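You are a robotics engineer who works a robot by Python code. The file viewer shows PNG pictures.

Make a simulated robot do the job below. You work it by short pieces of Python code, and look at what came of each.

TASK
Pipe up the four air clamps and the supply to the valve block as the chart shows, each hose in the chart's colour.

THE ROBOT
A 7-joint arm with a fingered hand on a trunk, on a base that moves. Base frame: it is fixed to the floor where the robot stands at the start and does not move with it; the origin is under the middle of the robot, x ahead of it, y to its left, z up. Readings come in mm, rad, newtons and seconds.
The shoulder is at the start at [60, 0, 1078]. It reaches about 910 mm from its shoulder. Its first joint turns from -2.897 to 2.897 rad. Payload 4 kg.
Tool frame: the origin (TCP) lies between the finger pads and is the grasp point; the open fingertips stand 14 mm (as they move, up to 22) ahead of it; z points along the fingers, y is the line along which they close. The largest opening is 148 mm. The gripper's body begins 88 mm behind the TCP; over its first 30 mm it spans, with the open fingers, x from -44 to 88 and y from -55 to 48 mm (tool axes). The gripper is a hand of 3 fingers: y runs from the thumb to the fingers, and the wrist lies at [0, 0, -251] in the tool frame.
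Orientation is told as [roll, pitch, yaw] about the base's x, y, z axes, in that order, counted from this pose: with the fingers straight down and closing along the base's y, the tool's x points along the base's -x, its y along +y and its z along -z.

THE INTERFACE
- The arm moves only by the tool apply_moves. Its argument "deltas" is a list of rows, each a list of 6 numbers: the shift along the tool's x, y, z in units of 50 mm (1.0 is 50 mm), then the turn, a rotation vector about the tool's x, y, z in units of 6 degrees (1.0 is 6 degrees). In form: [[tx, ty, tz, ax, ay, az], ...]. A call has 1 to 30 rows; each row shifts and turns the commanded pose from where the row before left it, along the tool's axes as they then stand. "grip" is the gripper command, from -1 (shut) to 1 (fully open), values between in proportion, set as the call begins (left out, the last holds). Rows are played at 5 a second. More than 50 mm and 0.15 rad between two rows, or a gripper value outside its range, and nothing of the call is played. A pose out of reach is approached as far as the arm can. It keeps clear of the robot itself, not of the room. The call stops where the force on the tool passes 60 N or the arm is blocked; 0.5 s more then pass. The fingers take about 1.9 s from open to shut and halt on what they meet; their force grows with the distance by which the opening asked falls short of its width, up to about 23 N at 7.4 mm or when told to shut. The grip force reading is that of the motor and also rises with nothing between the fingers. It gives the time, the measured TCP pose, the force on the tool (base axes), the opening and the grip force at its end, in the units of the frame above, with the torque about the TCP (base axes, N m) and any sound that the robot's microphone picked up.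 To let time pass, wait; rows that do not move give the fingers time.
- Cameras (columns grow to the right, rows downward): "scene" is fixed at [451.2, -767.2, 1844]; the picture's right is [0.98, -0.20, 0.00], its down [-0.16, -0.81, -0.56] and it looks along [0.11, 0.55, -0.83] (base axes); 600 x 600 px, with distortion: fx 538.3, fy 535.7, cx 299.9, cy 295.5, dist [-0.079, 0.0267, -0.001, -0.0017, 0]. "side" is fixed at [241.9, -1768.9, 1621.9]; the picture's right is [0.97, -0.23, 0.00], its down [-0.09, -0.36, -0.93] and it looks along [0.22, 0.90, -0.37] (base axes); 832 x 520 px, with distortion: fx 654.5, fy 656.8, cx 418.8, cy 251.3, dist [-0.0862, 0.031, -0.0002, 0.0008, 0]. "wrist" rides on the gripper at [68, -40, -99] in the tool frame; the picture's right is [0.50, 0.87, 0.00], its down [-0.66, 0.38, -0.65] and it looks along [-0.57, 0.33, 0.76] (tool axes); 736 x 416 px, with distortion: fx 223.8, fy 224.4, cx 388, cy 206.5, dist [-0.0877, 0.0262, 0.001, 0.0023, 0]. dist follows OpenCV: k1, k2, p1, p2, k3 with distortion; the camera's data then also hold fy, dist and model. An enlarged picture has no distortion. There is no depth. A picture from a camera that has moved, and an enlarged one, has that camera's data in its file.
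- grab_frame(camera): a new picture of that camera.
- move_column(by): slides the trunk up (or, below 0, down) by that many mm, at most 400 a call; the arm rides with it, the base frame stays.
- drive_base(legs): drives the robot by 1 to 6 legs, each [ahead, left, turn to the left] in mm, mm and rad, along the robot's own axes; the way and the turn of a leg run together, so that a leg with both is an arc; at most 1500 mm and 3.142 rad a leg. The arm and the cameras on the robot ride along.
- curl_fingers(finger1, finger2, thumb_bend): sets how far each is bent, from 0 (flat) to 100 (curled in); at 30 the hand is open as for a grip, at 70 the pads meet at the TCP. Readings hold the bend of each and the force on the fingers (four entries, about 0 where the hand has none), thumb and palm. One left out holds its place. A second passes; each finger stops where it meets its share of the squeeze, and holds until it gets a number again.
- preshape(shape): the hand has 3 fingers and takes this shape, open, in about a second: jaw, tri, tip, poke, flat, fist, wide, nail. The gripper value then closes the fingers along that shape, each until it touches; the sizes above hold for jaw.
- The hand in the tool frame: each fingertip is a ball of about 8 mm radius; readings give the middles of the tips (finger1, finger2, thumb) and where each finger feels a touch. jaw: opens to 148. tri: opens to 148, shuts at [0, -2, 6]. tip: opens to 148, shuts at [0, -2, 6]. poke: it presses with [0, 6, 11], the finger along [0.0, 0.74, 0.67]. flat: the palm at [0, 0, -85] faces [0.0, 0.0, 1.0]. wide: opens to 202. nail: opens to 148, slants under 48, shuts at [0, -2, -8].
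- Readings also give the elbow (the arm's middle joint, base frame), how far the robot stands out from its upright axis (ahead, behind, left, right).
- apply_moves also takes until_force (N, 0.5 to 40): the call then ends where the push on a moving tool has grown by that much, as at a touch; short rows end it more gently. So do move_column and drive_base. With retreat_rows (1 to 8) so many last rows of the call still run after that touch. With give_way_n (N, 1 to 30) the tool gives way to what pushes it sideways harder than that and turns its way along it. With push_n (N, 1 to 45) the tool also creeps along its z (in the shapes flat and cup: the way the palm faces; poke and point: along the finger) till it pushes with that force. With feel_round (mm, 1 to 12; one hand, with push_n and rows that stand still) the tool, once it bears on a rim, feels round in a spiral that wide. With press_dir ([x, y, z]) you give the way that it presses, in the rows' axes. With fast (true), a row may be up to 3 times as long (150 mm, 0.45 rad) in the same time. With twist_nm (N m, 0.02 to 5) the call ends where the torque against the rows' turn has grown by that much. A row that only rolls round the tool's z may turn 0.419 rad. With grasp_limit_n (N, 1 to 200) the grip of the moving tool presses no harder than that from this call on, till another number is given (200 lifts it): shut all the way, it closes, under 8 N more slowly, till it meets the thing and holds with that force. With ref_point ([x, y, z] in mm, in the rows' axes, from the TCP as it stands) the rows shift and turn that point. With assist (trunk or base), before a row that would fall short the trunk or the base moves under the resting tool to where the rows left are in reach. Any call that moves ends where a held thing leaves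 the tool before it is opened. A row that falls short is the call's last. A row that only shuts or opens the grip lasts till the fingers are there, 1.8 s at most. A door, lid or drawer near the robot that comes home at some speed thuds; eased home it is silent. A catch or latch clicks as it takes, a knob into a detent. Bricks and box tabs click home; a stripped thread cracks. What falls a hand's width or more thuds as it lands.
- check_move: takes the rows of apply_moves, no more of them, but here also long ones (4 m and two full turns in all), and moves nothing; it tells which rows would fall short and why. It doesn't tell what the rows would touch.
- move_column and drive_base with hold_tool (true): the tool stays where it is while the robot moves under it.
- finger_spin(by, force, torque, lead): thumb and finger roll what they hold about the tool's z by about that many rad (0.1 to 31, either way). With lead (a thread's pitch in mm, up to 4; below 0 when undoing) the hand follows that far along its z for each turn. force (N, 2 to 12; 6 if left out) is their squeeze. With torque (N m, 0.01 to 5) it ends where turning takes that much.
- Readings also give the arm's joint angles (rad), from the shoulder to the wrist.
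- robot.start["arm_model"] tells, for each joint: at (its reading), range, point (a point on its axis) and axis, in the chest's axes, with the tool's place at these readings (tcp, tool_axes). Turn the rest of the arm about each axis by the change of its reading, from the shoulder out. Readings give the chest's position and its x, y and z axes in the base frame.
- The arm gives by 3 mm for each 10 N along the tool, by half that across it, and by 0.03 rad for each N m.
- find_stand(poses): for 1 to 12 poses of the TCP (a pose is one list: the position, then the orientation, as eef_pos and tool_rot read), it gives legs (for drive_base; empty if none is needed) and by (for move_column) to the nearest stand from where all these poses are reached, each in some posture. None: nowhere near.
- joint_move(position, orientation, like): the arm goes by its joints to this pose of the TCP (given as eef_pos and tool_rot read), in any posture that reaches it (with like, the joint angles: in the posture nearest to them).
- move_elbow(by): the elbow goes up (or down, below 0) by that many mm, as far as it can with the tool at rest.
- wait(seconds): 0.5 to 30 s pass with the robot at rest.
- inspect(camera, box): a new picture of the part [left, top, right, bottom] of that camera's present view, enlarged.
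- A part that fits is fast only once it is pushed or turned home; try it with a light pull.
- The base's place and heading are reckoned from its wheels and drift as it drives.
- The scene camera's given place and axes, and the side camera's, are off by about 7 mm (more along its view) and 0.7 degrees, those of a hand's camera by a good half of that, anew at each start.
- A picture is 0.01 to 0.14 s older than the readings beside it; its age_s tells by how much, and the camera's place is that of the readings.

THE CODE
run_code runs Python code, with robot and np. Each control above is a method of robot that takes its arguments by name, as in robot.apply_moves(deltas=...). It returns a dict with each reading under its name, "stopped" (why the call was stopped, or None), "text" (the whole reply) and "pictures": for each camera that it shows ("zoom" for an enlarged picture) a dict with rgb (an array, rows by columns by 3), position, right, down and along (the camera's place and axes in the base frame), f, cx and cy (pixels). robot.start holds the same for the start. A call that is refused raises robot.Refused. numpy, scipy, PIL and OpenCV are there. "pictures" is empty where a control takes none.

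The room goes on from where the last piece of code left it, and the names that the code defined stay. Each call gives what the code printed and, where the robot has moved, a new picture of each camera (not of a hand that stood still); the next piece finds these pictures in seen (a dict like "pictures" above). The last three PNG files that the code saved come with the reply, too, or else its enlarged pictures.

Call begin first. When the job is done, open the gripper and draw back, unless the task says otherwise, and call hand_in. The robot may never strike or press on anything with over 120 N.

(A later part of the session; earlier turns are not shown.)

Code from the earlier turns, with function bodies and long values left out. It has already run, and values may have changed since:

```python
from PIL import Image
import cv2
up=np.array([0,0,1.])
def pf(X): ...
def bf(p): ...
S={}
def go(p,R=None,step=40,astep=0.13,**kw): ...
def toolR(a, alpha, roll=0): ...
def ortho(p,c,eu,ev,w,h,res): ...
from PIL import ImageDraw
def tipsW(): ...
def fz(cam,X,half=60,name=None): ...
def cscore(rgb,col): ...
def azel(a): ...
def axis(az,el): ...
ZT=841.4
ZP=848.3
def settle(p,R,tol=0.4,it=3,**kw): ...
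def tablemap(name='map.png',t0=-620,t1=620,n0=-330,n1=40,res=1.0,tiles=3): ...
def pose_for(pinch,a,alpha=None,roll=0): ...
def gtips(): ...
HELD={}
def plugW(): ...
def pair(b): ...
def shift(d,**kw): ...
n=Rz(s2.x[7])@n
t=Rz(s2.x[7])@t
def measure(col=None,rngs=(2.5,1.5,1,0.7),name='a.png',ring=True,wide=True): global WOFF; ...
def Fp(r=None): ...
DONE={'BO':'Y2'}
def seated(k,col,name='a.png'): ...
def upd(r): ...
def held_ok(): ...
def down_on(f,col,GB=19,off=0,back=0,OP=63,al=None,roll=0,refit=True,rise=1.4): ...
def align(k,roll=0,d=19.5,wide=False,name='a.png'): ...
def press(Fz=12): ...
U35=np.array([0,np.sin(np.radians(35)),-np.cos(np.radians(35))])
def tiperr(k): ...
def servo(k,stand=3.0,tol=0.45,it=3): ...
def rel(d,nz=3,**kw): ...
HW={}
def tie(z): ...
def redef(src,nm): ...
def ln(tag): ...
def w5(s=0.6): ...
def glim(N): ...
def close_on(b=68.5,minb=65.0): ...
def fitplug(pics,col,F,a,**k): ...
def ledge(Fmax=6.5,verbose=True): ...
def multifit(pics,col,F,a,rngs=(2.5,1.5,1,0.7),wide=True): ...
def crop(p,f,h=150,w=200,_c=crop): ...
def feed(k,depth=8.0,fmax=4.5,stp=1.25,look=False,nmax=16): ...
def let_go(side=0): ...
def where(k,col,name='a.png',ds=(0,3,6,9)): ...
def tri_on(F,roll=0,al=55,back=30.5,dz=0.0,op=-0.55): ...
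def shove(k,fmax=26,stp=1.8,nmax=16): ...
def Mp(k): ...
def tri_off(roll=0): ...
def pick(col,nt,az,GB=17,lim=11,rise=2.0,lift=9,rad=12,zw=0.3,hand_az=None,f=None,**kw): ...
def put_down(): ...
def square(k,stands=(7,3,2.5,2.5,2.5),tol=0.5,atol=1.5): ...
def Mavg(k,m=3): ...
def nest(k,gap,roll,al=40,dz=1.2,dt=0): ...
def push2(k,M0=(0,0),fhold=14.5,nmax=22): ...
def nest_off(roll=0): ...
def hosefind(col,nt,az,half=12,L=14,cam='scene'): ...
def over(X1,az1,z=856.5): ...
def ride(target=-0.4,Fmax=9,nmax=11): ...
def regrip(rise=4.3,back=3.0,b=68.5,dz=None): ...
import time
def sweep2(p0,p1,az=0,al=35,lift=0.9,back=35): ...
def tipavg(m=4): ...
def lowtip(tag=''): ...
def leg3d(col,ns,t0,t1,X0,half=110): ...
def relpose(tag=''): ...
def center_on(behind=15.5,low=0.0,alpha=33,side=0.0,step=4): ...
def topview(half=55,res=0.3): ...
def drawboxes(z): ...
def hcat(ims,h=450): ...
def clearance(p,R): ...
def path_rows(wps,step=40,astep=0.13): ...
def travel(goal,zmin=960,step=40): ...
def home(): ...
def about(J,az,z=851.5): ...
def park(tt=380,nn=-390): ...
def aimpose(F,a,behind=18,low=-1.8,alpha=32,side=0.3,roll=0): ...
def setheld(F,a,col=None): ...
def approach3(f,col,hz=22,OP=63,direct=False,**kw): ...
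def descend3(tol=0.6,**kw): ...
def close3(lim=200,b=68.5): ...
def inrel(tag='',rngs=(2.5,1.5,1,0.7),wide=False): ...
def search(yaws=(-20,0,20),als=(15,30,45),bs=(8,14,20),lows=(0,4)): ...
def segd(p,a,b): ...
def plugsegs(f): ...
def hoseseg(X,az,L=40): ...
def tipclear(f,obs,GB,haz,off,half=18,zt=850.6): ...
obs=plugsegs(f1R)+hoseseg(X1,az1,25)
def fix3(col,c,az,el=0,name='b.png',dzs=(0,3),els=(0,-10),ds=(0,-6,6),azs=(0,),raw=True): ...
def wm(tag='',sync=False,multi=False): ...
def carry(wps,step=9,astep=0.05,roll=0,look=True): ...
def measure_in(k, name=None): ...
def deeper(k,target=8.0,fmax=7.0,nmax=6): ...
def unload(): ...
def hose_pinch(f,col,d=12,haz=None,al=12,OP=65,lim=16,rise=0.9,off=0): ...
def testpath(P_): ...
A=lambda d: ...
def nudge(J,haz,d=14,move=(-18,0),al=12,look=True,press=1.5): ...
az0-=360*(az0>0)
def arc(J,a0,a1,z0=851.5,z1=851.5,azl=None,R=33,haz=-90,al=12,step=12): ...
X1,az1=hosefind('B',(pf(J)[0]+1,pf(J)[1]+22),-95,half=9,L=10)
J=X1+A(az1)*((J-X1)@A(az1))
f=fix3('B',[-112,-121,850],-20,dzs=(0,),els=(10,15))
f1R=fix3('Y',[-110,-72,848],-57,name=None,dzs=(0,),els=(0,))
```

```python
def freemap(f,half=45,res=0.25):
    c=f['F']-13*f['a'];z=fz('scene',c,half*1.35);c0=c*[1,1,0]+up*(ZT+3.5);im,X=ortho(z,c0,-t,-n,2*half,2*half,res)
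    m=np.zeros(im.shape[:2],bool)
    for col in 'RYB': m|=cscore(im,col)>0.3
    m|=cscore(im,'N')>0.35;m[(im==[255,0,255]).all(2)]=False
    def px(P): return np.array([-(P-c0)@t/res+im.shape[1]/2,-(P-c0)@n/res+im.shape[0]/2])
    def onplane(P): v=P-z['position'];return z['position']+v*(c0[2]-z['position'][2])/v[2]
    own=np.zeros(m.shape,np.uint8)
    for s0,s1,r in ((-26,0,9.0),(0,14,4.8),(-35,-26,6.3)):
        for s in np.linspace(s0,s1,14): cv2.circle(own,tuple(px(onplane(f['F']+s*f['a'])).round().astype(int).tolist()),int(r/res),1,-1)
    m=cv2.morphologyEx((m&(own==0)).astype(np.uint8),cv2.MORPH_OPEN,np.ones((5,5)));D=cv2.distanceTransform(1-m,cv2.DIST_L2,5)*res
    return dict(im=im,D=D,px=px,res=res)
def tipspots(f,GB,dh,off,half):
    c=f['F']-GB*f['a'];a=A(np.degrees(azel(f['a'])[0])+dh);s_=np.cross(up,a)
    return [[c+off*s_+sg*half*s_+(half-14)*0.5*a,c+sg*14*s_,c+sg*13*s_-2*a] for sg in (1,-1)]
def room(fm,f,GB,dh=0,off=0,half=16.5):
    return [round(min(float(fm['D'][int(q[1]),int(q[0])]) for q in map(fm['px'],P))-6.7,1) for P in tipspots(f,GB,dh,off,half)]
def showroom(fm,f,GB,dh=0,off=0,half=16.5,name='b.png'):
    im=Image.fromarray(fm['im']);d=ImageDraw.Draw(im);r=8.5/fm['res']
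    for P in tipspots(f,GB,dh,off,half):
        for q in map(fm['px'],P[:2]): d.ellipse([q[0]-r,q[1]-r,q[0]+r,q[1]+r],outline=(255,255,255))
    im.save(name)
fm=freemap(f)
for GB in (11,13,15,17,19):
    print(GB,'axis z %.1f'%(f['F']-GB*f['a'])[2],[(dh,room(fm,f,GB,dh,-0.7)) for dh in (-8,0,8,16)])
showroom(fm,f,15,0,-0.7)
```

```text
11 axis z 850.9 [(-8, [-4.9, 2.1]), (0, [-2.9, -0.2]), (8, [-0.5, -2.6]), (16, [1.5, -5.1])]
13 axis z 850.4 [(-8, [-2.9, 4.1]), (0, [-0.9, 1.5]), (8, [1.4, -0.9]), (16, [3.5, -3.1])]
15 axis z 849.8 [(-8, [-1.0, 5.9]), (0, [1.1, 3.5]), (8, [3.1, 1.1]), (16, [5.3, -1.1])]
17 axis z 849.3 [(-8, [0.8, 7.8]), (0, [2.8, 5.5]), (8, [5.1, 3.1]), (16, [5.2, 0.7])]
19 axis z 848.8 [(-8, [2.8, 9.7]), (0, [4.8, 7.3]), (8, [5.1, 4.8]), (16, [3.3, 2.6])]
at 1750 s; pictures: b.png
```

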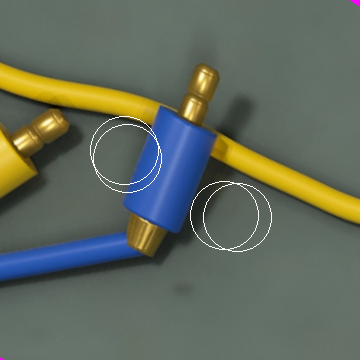

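```python
C0G=np.array([0,8.4,6.0])
def pick3(f,col,GB=14.5,dh=0,off=0,back=0,alpha=32,OP=64,lim=17,rise=None,lift=9,refit=True):
    def pose(F,a,z=None):
        az,el=azel(a);lean=np.clip(alpha+np.degrees(el),5,44);ah=axis(az+np.radians(dh),0);G=toolR(ah,lean);c=F-GB*a
        c=c*[1,1,0]+up*max(c[2],850.8);return c-G@C0G,G,ah,lean
    glim(lim);pair(OP);F,a=f['F'],f['a'];p,G,ah,lean=pose(F,a)
    if np.linalg.norm(p+up*22-S['p'])<30 and S['p'][2]>ZP+18: go(p+up*22,G,step=10)
    else: travel((p+up*22,G))
    w5(0.5);setheld(F,a,col)
    if refit:
        o=inrel('above',rngs=(3,2,1.2,0.8));F2,a2=plugW();d=(F2-13*a2)-(F-13*a);print('   refit d',(d@np.stack([n,t,up],1)).round(1),np.degrees(np.array(azel(a2))-azel(a)).round(1))
        if o['inl']>=30 and np.linalg.norm(d)<5: F=F+0.7*d*[1,1,0]
        p,G,ah,lean=pose(F,a)
    s_=np.cross(up,ah);d=off*s_-back*ah;h=8 if (off or back) else 5
    go(p+d+up*14,G,step=10);settle(p+d+up*h,G,tol=0.7,it=2)
    r=upd(robot.apply_moves(deltas=path_rows([(S['p']-up*(7+h),None)],step=1.0),until_force=2.0));w5(0.5)
    T=pf(tipsW()[:2]);print('down',T.round(1).tolist(),Fp().round(1),(r['stopped'] or 'NO TOUCH')[:20])
    if T[:,2].mean()>853.2: raise RuntimeError('tips stopped high')
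    zc=(F-GB*a)[2];sl=np.sin(np.radians(lean));rs=max(0.5+2.2*sl,zc-850.4+1.6*sl) if rise is None else rise
    shift(up*rs)
    if off or back: shift(-d,step=3)
    setheld(F,a);r=pair(68.5);g=gtips();print('rise %.1f'%rs,'bend',r['bend'][:2],'ff',r['finger forces'][:2],'gap %.1f'%np.linalg.norm(g[0]-g[1]),'F',Fp().round(1))
    if min(r['finger forces'][:2])<1.5: raise RuntimeError('no hold')
    S['holding']=True;al=np.arctan2(HELD['a'][2],HELD['a'][1]);ah_=np.array([0.4*HELD['a'][0],np.cos(al),np.sin(al)]);ah_/=np.linalg.norm(ah_)
    HELD.update(F=g[:2].mean(0)+GB*ah_-1.5*U35,a=ah_);HW.clear()
    rel(up*lift,step=3,nz=1);wm('held',multi=True,sync=True)
    if min(S['r']['finger forces'][:2])<1.2: raise RuntimeError('lost')
pick3(f,'B',GB=14.5,dh=3,off=-0.5,alpha=28);Image.fromarray(S['ov']).save('a.png')
```

```text
above inl 137 [55, 67, 23] behind 11.0 side 1.2 low 22.0 yaw -3.0 alpha 28.2
   refit d [0.8 0.2 1.6] [ 0. -0.]
down [[-101.3, -108.2, 851.0], [-118.3, -135.1, 851.2]] [-0.2  0.3  1.4] stopped in row 12: t
rise 2.0 bend [66.0, 66.0] ff [7.4, 7.3] gap 23.9 F [ 0.  -0.2  2.2]
held behind 18.2 above 1.7 yaw -2.7 alpha 31.2 inl 27 c [-1.  6.  7.] gap 24.4 ff [5.7, 6.1] F [-0.4  0.   0. ]
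at 1767 s; pictures: scene, wrist, side, a.png
```

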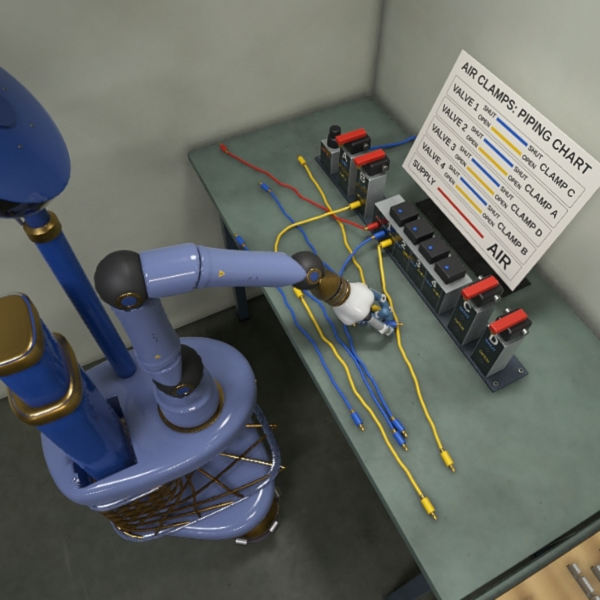

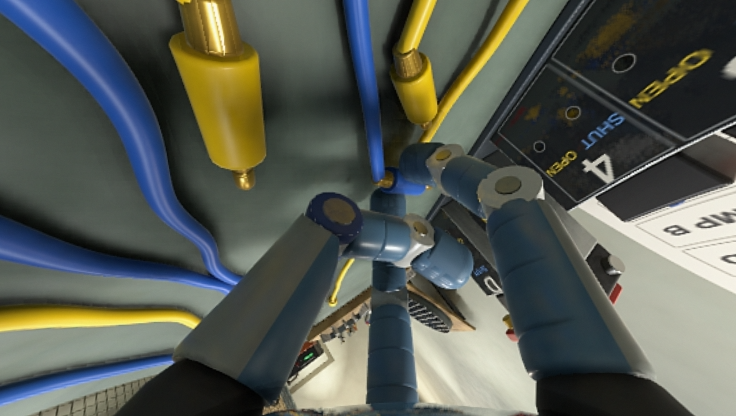

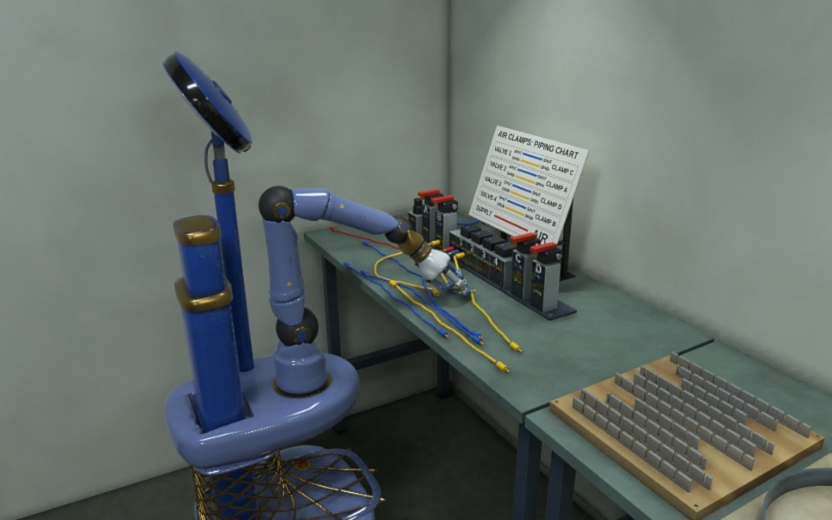

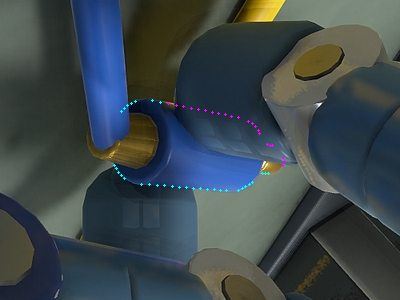

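```python
def enter(k,target=8.0,fmax=7.0):
    f=measure(name=None);print('   err',tiperr(k).round(1))
    if f['inl']<40: raise RuntimeError('poor fit')
    e=square(k,stands=(3,2.5,2.5,2.5))
    if np.hypot(e[1],e[2])>0.8: raise RuntimeError('not aligned')
    F,a=plugW();x=e[0];x+=4.5;rel(n*4.5,step=1.5,nz=3);setheld(F+4.5*n,a)
    if Fp()[0]<-2.5: measure(wide=False);print(tiperr(k).round(1),Fp().round(1));raise RuntimeError('hit the rim?')
    rel(n*2.5,step=1.25,nz=3);setheld(F+6*n,a)
    return deeper(k,target,fmax,nmax=8)
carry([(-105,-115,885,-15),(-95,-40,892,0,5),(-70,22,892,0,10),(-42,30,886,0,12),(-27,30,884,0,12)])
dep=enter('2S');measure_in('2S','a.png')
```

```text
[-105, -115, 885, -15] behind 18.7 above 1.9 yaw -1.9 alpha 31.9 inl 29 c [-1.  6.  7.] gap 24.4 ff [5.5, 5.9] F [ 0.4  0.1 -1.1]
[-95, -40, 892, 0, 5] behind 18.1 above 1.8 yaw -1.6 alpha 30.0 inl 27 c [-1.  6.  7.] gap 24.4 ff [5.6, 5.9] F [-0.9 -0.   0.2]
[-70, 22, 892, 0, 10] behind 18.6 above 1.6 yaw -2.1 alpha 31.6 inl 26 c [-1.  6.  7.] gap 24.4 ff [5.5, 6.1] F [ 0.2 -0.2 -0.3]
[-42, 30, 886, 0, 12] behind 18.8 above 2.0 yaw -2.3 alpha 31.0 inl 25 c [-1.  6.  7.] gap 24.4 ff [5.5, 6.0] F [-0.4 -0.4  0.4]
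[-27, 30, 884, 0, 12] behind 17.9 above 1.7 yaw -2.3 alpha 30.0 inl 31 c [-1.  6.  7.] gap 24.4 ff [5.6, 6.0] F [ 0.9 -0.2 -0.6]
held F [-30.3  32.3 885.5] az/el [-1.  -1.7] [32, 29, 13] 67 0.1
   tip [-16.3  32.1 885.1] yaw/alpha [-3.6 32.5] pinch behind 16.5 side -1.1 above 1.0 woff [0. 0. 0.]
   err [-16.3   2.    1. ]
held F [-18.4  29.3 884.2] az/el [-0.3  0.2] [30, 27, 17] 60 0.13
   tip [ -4.4  29.3 884.2] yaw/alpha [-4.  32.1] pinch behind 16.6 side -1.0 above 0.6 woff [0. 0. 0.]
   err [-4.4 -0.8  0.1]
held F [-16.   30.1 883.7] az/el [-0.3 -0.4] [33, 27, 15] 64 0.14
   tip [ -2.   30.  883.6] yaw/alpha [-4.  32.6] pinch behind 16.0 side -1.1 above 1.3 woff [0. 0. 0.]
   err [-2.   0.  -0.6]
held F [-16.1  30.3 884.3] az/el [-0.3 -0.4] [29, 28, 13] 60 0.12
   tip [ -2.1  30.2 884.2] yaw/alpha [-4.  32.6] pinch behind 16.9 side -1.1 above 3.0 woff [0. 0. 0.]
   err [-2.1  0.2  0.1]
   depth 3.5 az -1.3 el -0.1 inl 58 F [-1.6  0.1 -0.1] ff [5.9, 6.1] tips [[-26.0, 12.0, 4.0], [-26.0, -12.0, -1.0]]
   depth 4.0 az -1.4 el 0.1 inl 59 F [-2.5  0.1  0.3] ff [6.1, 6.3] tips [[-26.0, 11.0, 5.0], [-26.0, -13.0, -1.0]]
   depth 4.6 az 0.7 el -0.4 inl 54 F [-3.2 -0.   0.4] ff [6.4, 6.3] tips [[-24.0, 13.0, 4.0], [-24.0, -11.0, -2.0]]
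   depth 4.8 az 1.0 el -0.9 inl 51 F [-3.9  0.3  0.2] ff [6.5, 6.3] tips [[-24.0, 13.0, 5.0], [-23.0, -11.0, -1.0]]
   depth 6.1 az 0.9 el -1.9 inl 46 F [-3.3 -0.3  0.1] ff [6.3, 6.8] tips [[-23.0, 12.0, 4.0], [-23.0, -12.0, -2.0]]
   depth 7.4 az -0.3 el 0.5 inl 53 F [-3.7  0.2  0.1] ff [6.4, 6.6] tips [[-21.0, 12.0, 4.0], [-21.0, -12.0, -2.0]]
   depth 8.0 az -1.6 el -1.3 inl 39 F [-5.  -0.3 -0.2] ff [6.2, 7.0] tips [[-22.0, 12.0, 4.0], [-21.0, -12.0, -1.0]]
   depth 7.8 az -0.7 el -1.6 inl 48 F [-5.  -0.3 -0.2] ff [6.2, 7.0] tips [[-22.0, 12.0, 4.0], [-21.0, -12.0, -1.0]]
at 1787 s; pictures: scene, wrist, side, a.png
```

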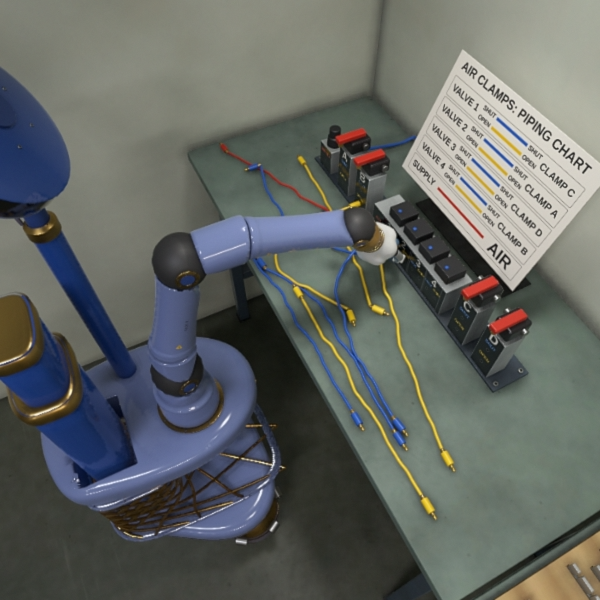

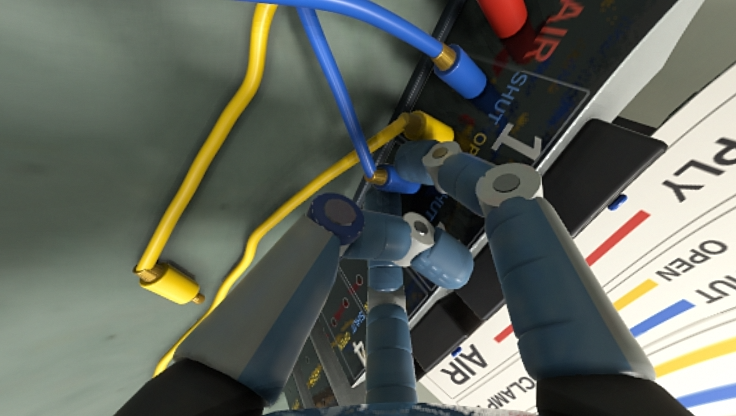

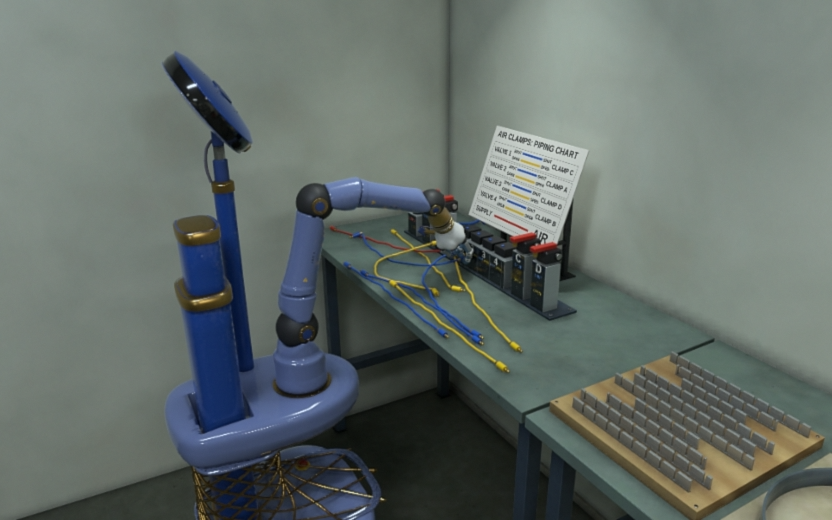

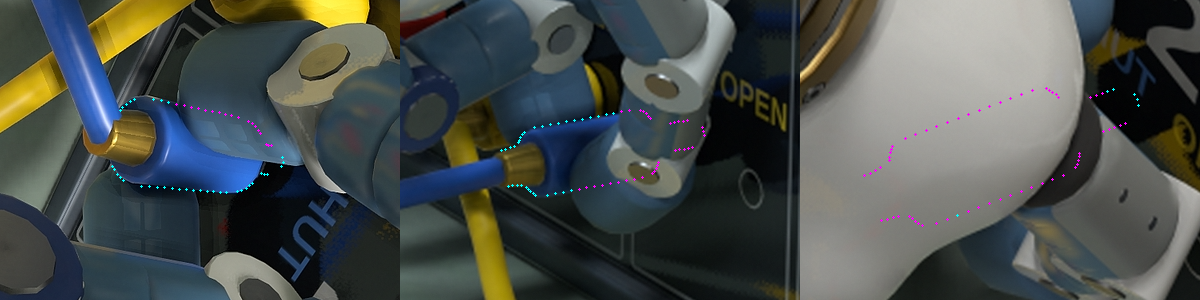

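```python
def finish(k,col,hose,roll,M0=(0,0),OP=64.3):
    unload();S['holding']=False;pair(OP);glim(200);dep,az,el=measure_in(k)
    if dep<5.5: raise RuntimeError('came out')
    F,a=plugW();nest(k,13.9-dep,roll);setheld(F,a);dep,az,el=measure_in(k)
    if dep<5.0 or min(S['r']['finger forces'][:2])<2.5: measure_in(k,'a.png');raise RuntimeError('bad nest')
    lat=np.clip(np.radians([az,el])*22,-1,1);rel(lat[0]*t+lat[1]*up,nz=2)
    ok=push2(k,M0=np.array(M0,float));print(ok)
    if ok:
        nest_off(roll);park();DONE[k]=hose;seated(k,col);tablemap();print(len(DONE),'done',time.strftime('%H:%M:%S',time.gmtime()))
    else: measure_in(k,'a.png')
    return ok
finish('2S','B','B1',12)
```

```text
unloaded [-1.3  0.1  0.1]
   depth 8.1 az -0.7 el -0.2 inl 59 F [-0.5  0.1  0.1] ff [0.1, 0.0] tips [[-18.0, 14.0, 8.0], [-16.0, -18.0, 2.0]]
nest tips [[-39.2, 6.8, 1.5], [-36.9, -10.0, -3.8]] F [-1.   0.8  0.1] ff [5.3, 5.7]
   depth 8.5 az -0.8 el 4.6 inl 50 F [-1.   0.8  0.1] ff [5.3, 5.7] tips [[-40.0, 6.0, 1.0], [-37.0, -10.0, -4.0]]
  x 1.8 F [-3.1 -0.1  0.5] Merr [1. 2.] tips [[-39.9, 6.2, 1.7], [-36.9, -10.4, -4.0]] ff [6.3, 6.1]
  x 3.6 F [-5.2 -2.6  0.5] Merr [24.  7.] tips [[-35.3, 10.8, 2.2], [-37.4, -9.3, -1.7]] ff [4.8, 9.8]
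  x 5.4 F [-6.2 -0.7  0.1] Merr [55. 71.] tips [[-34.0, 10.2, 3.3], [-35.6, -10.7, -0.5]] ff [5.9, 5.6]
  x 7.2 F [-9.1 -1.1  0.4] Merr [ 8. 18.] tips [[-32.9, 11.2, 3.6], [-34.3, -8.2, -0.8]] ff [7.1, 9.4]
  x 9.0 F [-12.1  -2.2   0.1] Merr [-5. 35.] tips [[-32.9, 11.7, 2.6], [-35.6, -9.5, -0.7]] ff [8.3, 10.8]
  x 10.2 F [-11.1  -0.6   0.8] Merr [34. 59.] tips [[-32.5, 8.0, 1.7], [-32.9, -11.9, -1.1]] ff [7.4, 8.5]
  !! heard snap at 1805.0
  x 11.9 F [-9.7 -0.7 -0.1] Merr [45. -8.] tips [[-29.7, 9.7, 5.0], [-31.4, -10.6, 1.5]] ff [6.2, 7.8]
True
2S F [  0.2  30.  884.4] az/el [-1.4 -0.1] [52, 53] 84 0.11
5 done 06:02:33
at 1814 s; pictures: scene, wrist, side, a.png, map.png
```

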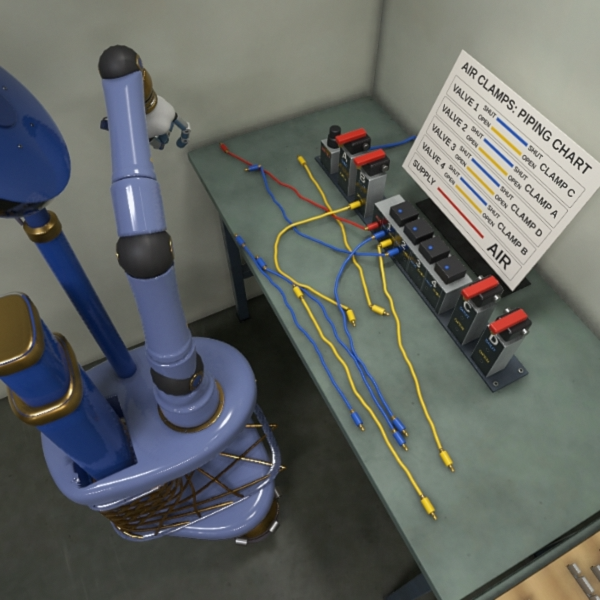

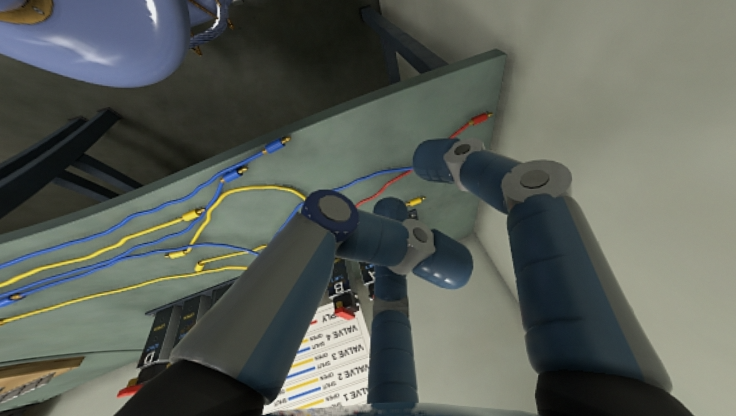

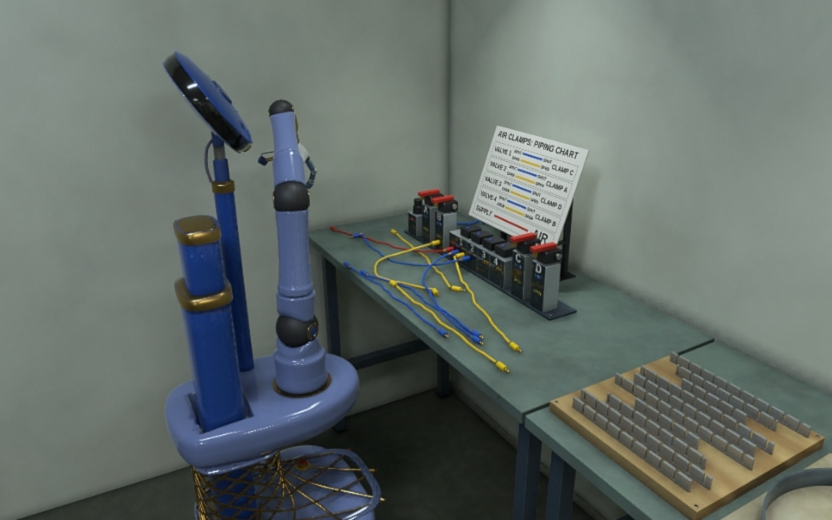

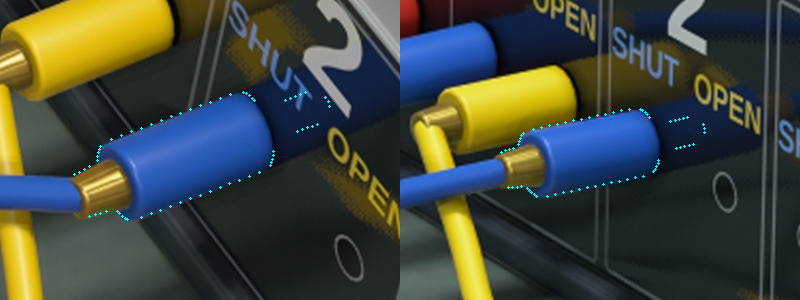

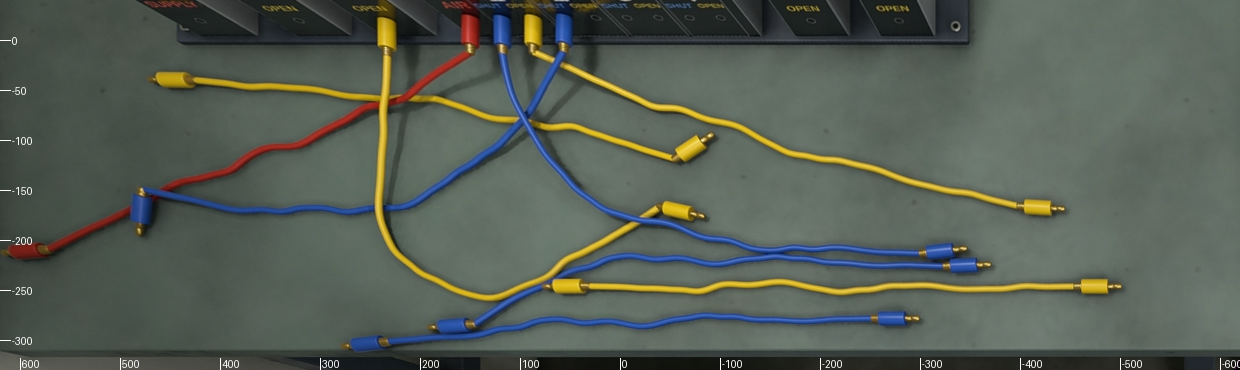

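```python
def bestspot(fm,f,GBs=(11,13,15,17),dhs=(-10,-5,0,5,10),half=16.5,want=1.5):
    best=None
    for GB in GBs:
        for dh in dhs:
            for off in (-1,0,1):
                r=room(fm,f,GB,dh,off,half);z=(f['F']-GB*f['a'])[2];sc=min(min(r),want)*2+min(z,851.5)*1.2-abs(dh)*0.06-abs(off)*0.3-abs(GB-14)*0.08
                if best is None or sc>best[0]: best=(sc,GB,dh,off,r,round(z,1))
    print('spot GB %d dh %d off %d room %s axis z %s'%best[1:]);showroom(fm,f,*best[1:4],half);return dict(GB=best[1],dh=best[2],off=best[3]),min(best[4])
f=fix3('Y',[-109,-73,848],-57,name=None,dzs=(0,),els=(0,));fm=freemap(f);kw,rm=bestspot(fm,f)
assert rm>0
pick3(f,'Y',alpha=33,**kw)
carry([(-100,-75,880,-35),(-85,-30,892,-5,5),(-55,-2,888,0,12),(-27,0,884,0,12)])
dep=enter('2O');measure_in('2O','a.png')
```

```text
fix3 F [-102.2  -83.6  847.7] az/el [-56.8   0.2] [74, 70] 126 0.1
   centre [-109.3  -72.7  847.6]
spot GB 13 dh 0 off 0 room [12.8, 23.0] axis z 847.6
   above inl 122 [49, 65, 40] behind 18.1 side 1.9 low 23.7 yaw -0.2 alpha 33.3
   refit d [1.2 0.3 0.3] [ 0.  -0.1]
down [[-94.5, -62.7, 850.7], [-122.9, -81.2, 851.4]] [ 0.1 -0.4  1.6] stopped in row 8: th
rise 1.7 bend [67.0, 66.0] ff [6.4, 8.4] gap 22.8 F [ 0.4 -0.7  2.3]
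held behind 14.3 above 3.3 yaw 2.3 alpha 33.4 inl 27 c [-2.  4.  6.] gap 24.5 ff [5.7, 6.0] F [-0.9 -0.5 -0.4]
[-100, -75, 880, -35] behind 13.8 above 2.4 yaw 1.9 alpha 33.3 inl 25 c [-1.  4.  7.] gap 22.4 ff [5.8, 6.0] F [0.6 0.6 0.1]
[-85, -30, 892, -5, 5] behind 14.1 above 2.8 yaw 4.4 alpha 32.6 inl 25 c [-1.  4.  7.] gap 22.4 ff [5.7, 6.0] F [-0.9 -1.   0.3]
[-55, -2, 888, 0, 12] behind 13.9 above 2.7 yaw 3.5 alpha 32.2 inl 25 c [-1.  4.  7.] gap 22.4 ff [5.6, 6.0] F [0.8 0.7 0.2]
[-27, 0, 884, 0, 12] behind 14.0 above 2.9 yaw 2.0 alpha 33.0 inl 27 c [-1.  4.  7.] gap 22.4 ff [5.6, 5.9] F [ 0.2 -0.6  0.1]
held F [-26.9   2.  881.5] az/el [-1.8 -2.2] [30, 28, 14] 63 0.09
   tip [-12.9   1.5 881. ] yaw/alpha [ 1.6 34. ] pinch behind 13.4 side 0.2 above 4.9 woff [0. 0. 0.]
   err [-12.9   1.5  -3.1]
held F [-18.5  -0.  885.4] az/el [-0.6  0.4] [32, 33, 11] 70 0.08
   tip [ -4.5  -0.2 885.5] yaw/alpha [ 1.1 33.2] pinch behind 11.9 side -1.2 above 2.9 woff [0. 0. 0.]
   err [-4.5 -0.2  1.4]
held F [-16.2   0.  884.2] az/el [-0.6  0.3] [31, 33, 12] 71 0.1
   tip [ -2.2  -0.1 884.3] yaw/alpha [ 0.9 33.4] pinch behind 12.8 side -0.9 above 2.7 woff [0. 0. 0.]
   err [-2.2 -0.1  0.1]
   depth 3.4 az 1.1 el 3.9 inl 68 F [-2.2 -0.2  0.1] ff [6.2, 5.8] tips [[-23.0, 9.0, 6.0], [-24.0, -13.0, 0.0]]
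   depth 3.8 az -0.6 el 1.0 inl 62 F [-2.7 -0.2 -0.4] ff [6.0, 6.1] tips [[-22.0, 9.0, 9.0], [-23.0, -13.0, 2.0]]
   depth 4.2 az 1.0 el 1.0 inl 61 F [-3.2  0.2  0.3] ff [6.3, 5.9] tips [[-21.0, 9.0, 8.0], [-22.0, -12.0, 1.0]]
   depth 4.8 az 0.5 el -0.5 inl 54 F [-3.8  0.1  0.3] ff [6.1, 6.3] tips [[-20.0, 9.0, 7.0], [-21.0, -12.0, 1.0]]
   depth 5.2 az 0.2 el -1.6 inl 54 F [-4.4 -0.2  0.4] ff [6.5, 6.3] tips [[-20.0, 8.0, 9.0], [-21.0, -13.0, 2.0]]
   depth 7.1 az -0.7 el -3.1 inl 49 F [-3.  -0.3  0.1] ff [6.0, 6.4] tips [[-18.0, 9.0, 10.0], [-20.0, -12.0, 3.0]]
   depth 7.8 az -0.2 el 0.7 inl 62 F [-4.5 -0.3  0.1] ff [6.6, 6.6] tips [[-17.0, 8.0, 6.0], [-17.0, -12.0, 0.0]]
   depth 8.0 az -0.3 el 1.6 inl 59 F [-4.7 -0.   1.1] ff [6.1, 5.6] tips [[-17.0, 9.0, 7.0], [-17.0, -11.0, 1.0]]
   depth 8.0 az -0.0 el 1.6 inl 62 F [-4.7 -0.   1.1] ff [6.1, 5.6] tips [[-17.0, 9.0, 7.0], [-17.0, -11.0, 1.0]]
at 1847 s; pictures: scene, wrist, side, b.png, a.png
```

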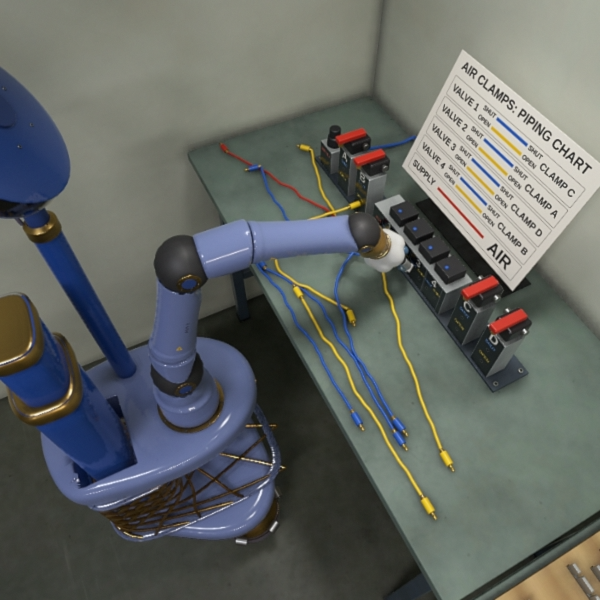

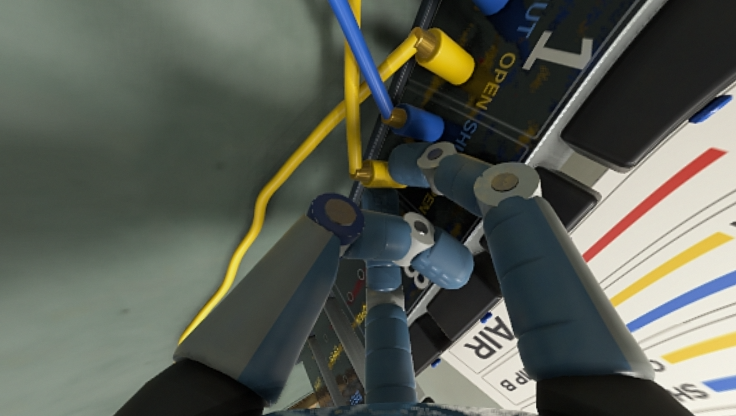

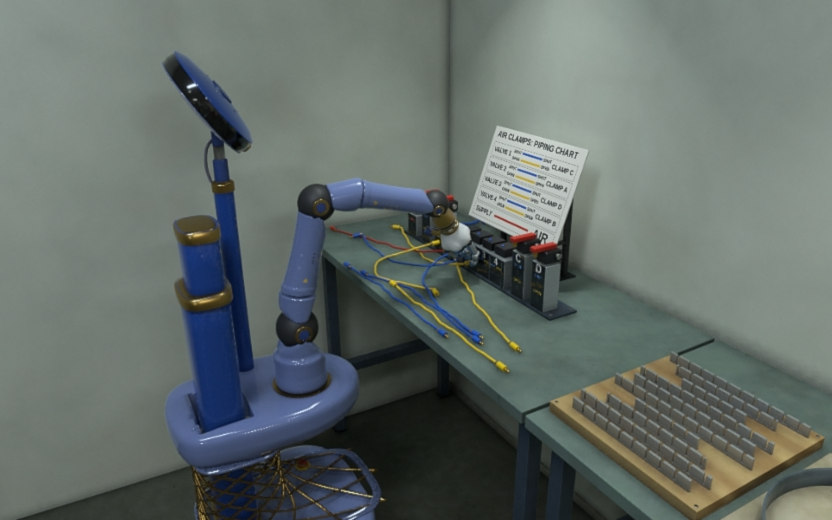

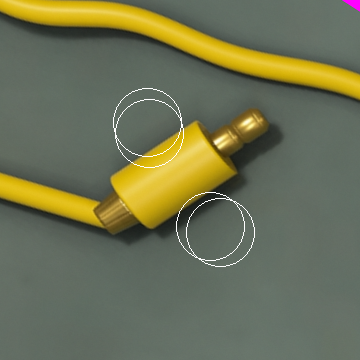

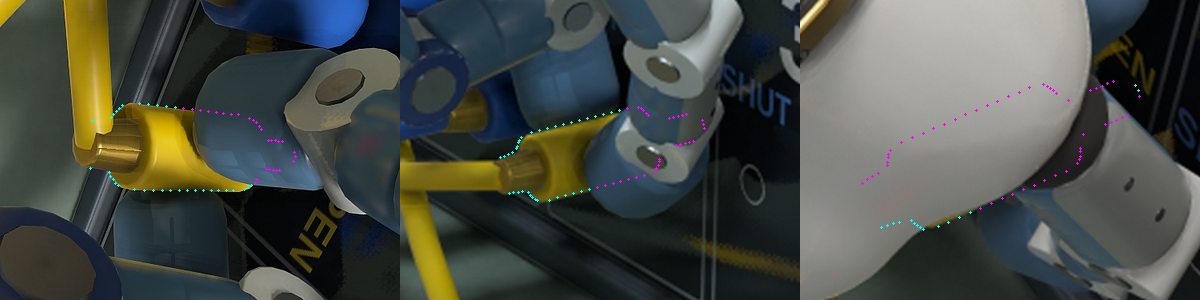

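```python
finish('2O','Y','Y1',12)
```

```text
unloaded [-0.7 -0.3  1. ]
   depth 8.0 az -0.6 el 2.9 inl 73 F [0.1 0.1 0.2] ff [0.0, 0.1] tips [[-11.0, 15.0, 11.0], [-12.0, -19.0, 3.0]]
nest tips [[-39.0, 7.0, 4.2], [-40.6, -9.1, -0.7]] F [-0.8  1.6  0.7] ff [6.6, 4.6]
   depth 8.9 az -2.1 el 5.6 inl 47 F [-0.8  1.6  0.7] ff [6.6, 4.6] tips [[-39.0, 7.0, 4.0], [-41.0, -9.0, -1.0]]
  x 1.8 F [-2.7 -0.2  2.2] Merr [ -6. -37.] tips [[-39.5, 3.1, 7.1], [-40.3, -9.5, 0.0]] ff [5.9, 0.0]
  x 3.6 F [-3.7 -2.   2.6] Merr [90. 30.] tips [[-39.9, 6.9, 3.6], [-40.7, -7.8, 0.2]] ff [1.9, 6.9]
  x 5.4 F [-10.1  -0.2   2.9] Merr [132.  84.] tips [[-39.3, 5.7, 5.3], [-38.8, -8.0, 1.6]] ff [7.3, 10.0]
  x 7.2 F [-12.1  -0.3   2.5] Merr [137. -53.] tips [[-38.6, 3.1, 4.7], [-39.3, -9.3, 0.2]] ff [7.8, 11.2]
  x 8.4 F [-13.3  -1.4   2.8] Merr [131. -34.] tips [[-38.8, 3.9, 5.5], [-38.7, -8.5, 0.8]] ff [7.5, 12.1]
  x 9.0 F [-12.4  -1.7   1.9] Merr [106.  10.] tips [[-38.6, 3.5, 6.6], [-37.8, -7.4, 1.9]] ff [6.7, 12.2]
  x 10.0 F [-14.   -2.7   2.9] Merr [77.  2.] tips [[-37.2, 5.0, 7.2], [-38.4, -6.7, 3.9]] ff [11.8, 8.1]
  x 10.3 F [-16.1  -2.4   2.7] Merr [ 57. 112.] tips [[-38.4, 6.0, 7.9], [-38.6, -6.5, 4.0]] ff [11.3, 7.7]
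  x 9.8 F [-14.   -1.2   2.4] Merr [21. 87.] tips [[-36.4, 7.0, 8.6], [-36.6, -5.1, 6.7]] ff [8.0, 6.8]
  x 10.0 F [-13.8  -1.2   2.2] Merr [37. 76.] tips [[-36.4, 7.0, 8.6], [-36.6, -5.1, 6.7]] ff [8.0, 6.8]
  x 10.4 F [-13.   -0.5   1.9] Merr [19. 52.] tips [[-33.3, 4.1, 7.2], [-33.5, -6.6, 5.5]] ff [7.4, 5.2]
  !! heard snap at 1874.2
  x 11.2 F [-10.4   0.    0.7] Merr [35. 23.] tips [[-32.1, 4.2, 9.1], [-32.4, -6.6, 7.4]] ff [7.2, 4.8]
True
2O F [  0.3  -0.7 884.5] az/el [-1.6  3.7] [59, 55] 74 0.24
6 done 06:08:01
at 1883 s; pictures: scene, wrist, side, a.png, map.png
```

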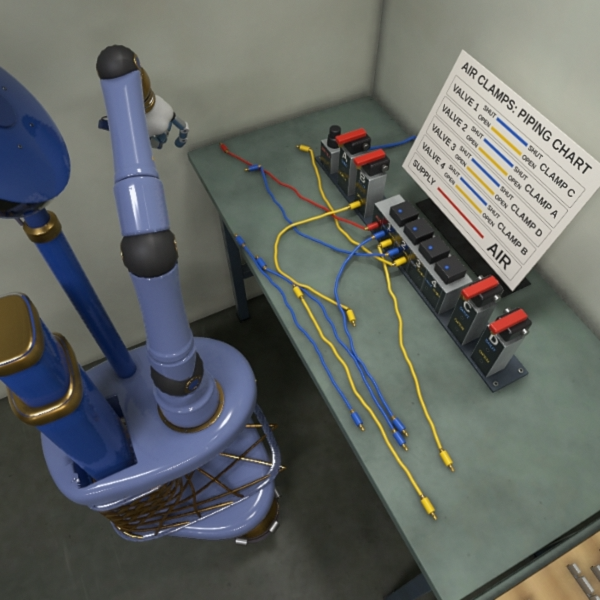

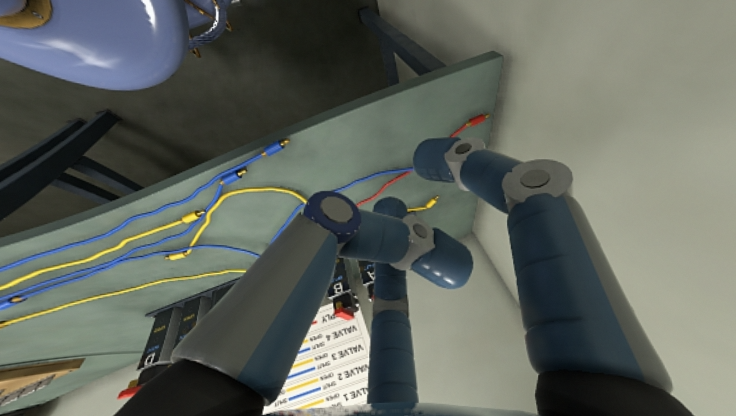

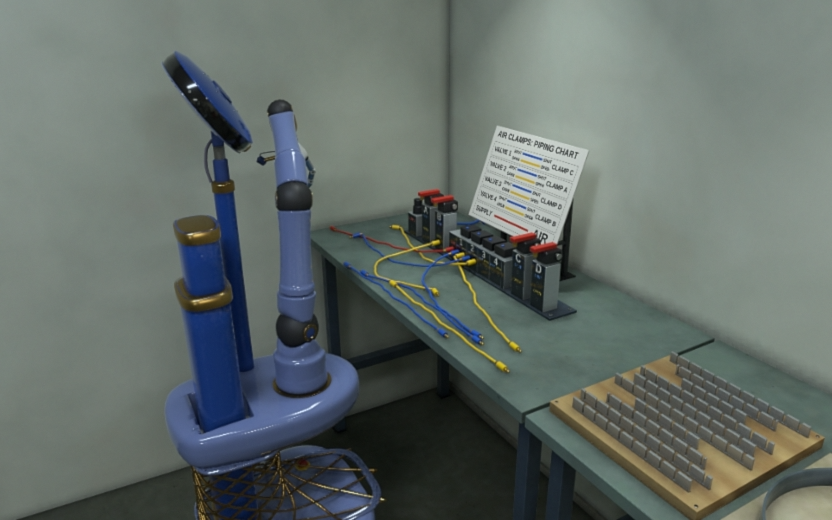

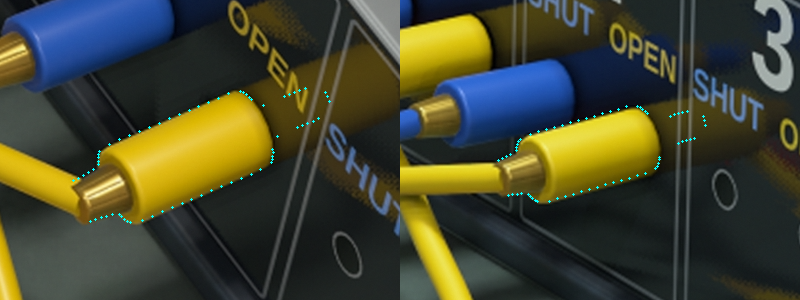

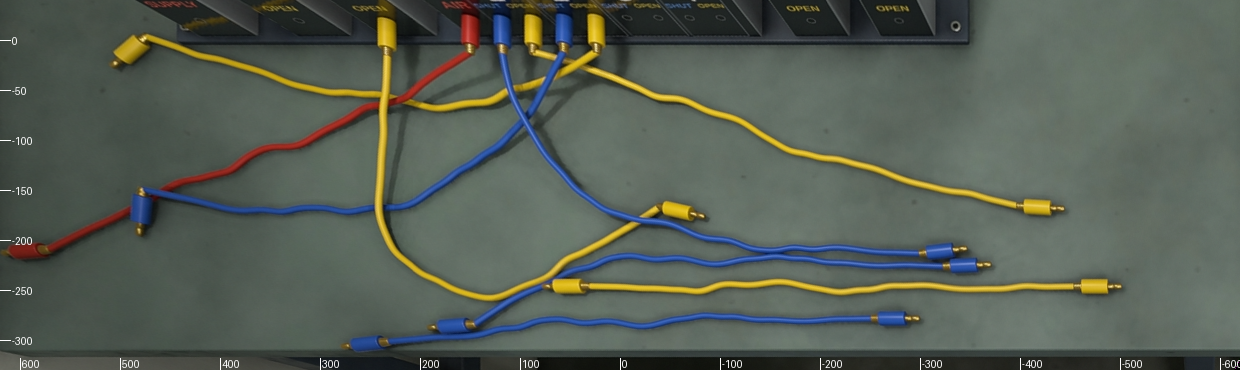

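```python
Image.fromarray(hcat([fz('scene',bf([-255,100,848]),85)['rgb'],fz('scene',bf([-200,-40,848]),85)['rgb']],600)).save('a.png')
Image.fromarray(fz('side',bf([-240,60,848]),70)['rgb']).save('b.png')
```

```text
at 1883 s; pictures: a.png, b.png
```

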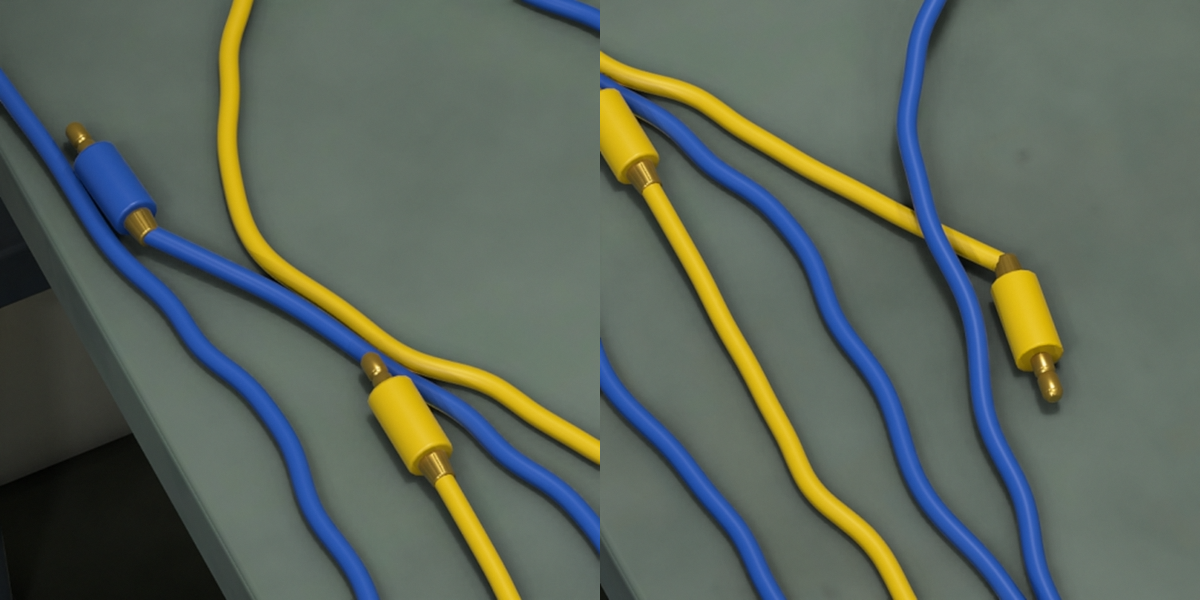

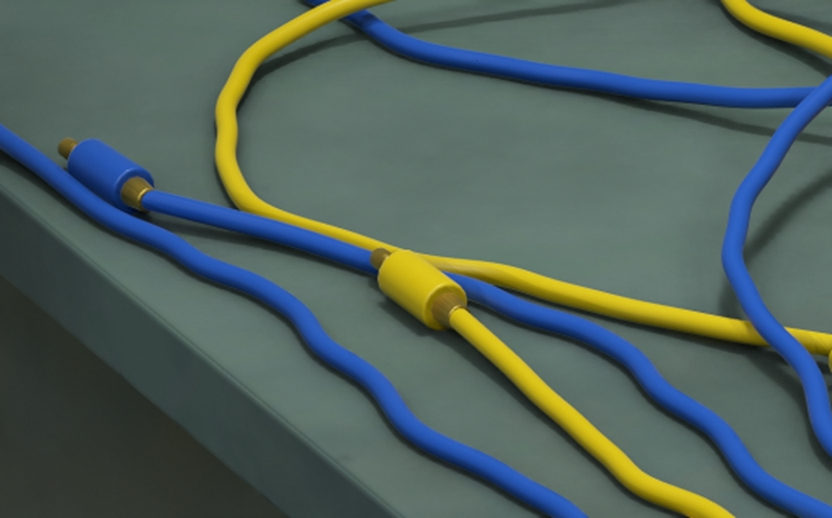

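```python
def swivel(col,c,az,haz,move,d=13,look=True,el=0,flip=False):
    f=fix3(col,[*c,848],az,dzs=(0,),els=(el,),name=None);J=f['F']-35*f['a']
    if f['inl']<50: raise RuntimeError('poor fix')
    q=pf(J-20*A(haz))
    try:
        X1,az1=hosefind(col,q[:2],haz,half=9,L=9)
        if abs(az1-haz)>25 or np.linalg.norm(np.cross(A(az1),(J-X1)*[1,1,0]))>4: raise ValueError
        J=X1+A(az1)*((J-X1)@A(az1))
    except Exception: az1=haz;print('hose not found, using',haz)
    if flip: nudge(J,az1-180*np.sign(az1),d=-d,move=move,look=look)
    else: nudge(J,az1,d=d,move=move,look=look)
    return pf(J)[:2]+move
f=fix3('B',[-285,166,848],92,dzs=(0,),els=(0,),name=None);J=pf(f['F']-35*f['a']);print(J)
for h in (120,-60,95,-85): testpath([pose_for(bf([J[0],J[1],960]),A(h*0.4),12),pose_for(bf([J[0],J[1],960]),A(h),12),pose_for(bf([J[0],J[1],852]),A(h),12),pose_for(bf([-301,222,852]),A(h),12)])
```

```text
fix3 F [-286.9  176.   847.1] az/el [94.4  0.4] [60, 39] 80 0.09
   centre [-285.9  163.   847. ]
[-284.23820725  141.08764908  846.89357815]
every row is in reach
fingertips at the last pose, as now bent (base frame): [[446.0, 74.0, 854.0], [471.0, 100.0, 853.0], [452.0, 93.0, 900.0]]
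every row is in reach
fingertips at the last pose, as now bent (base frame): [[479.0, 93.0, 854.0], [454.0, 67.0, 853.0], [473.0, 74.0, 900.0]]
every row is in reach
fingertips at the last pose, as now bent (base frame): [[444.0, 82.0, 854.0], [478.0, 95.0, 853.0], [457.0, 97.0, 900.0]]
every row is in reach
fingertips at the last pose, as now bent (base frame): [[482.0, 85.0, 854.0], [448.0, 72.0, 853.0], [468.0, 70.0, 900.0]]
at 1883 s; pictures: scene, wrist, side, 2995_zoom.png, 2996_zoom.png
```

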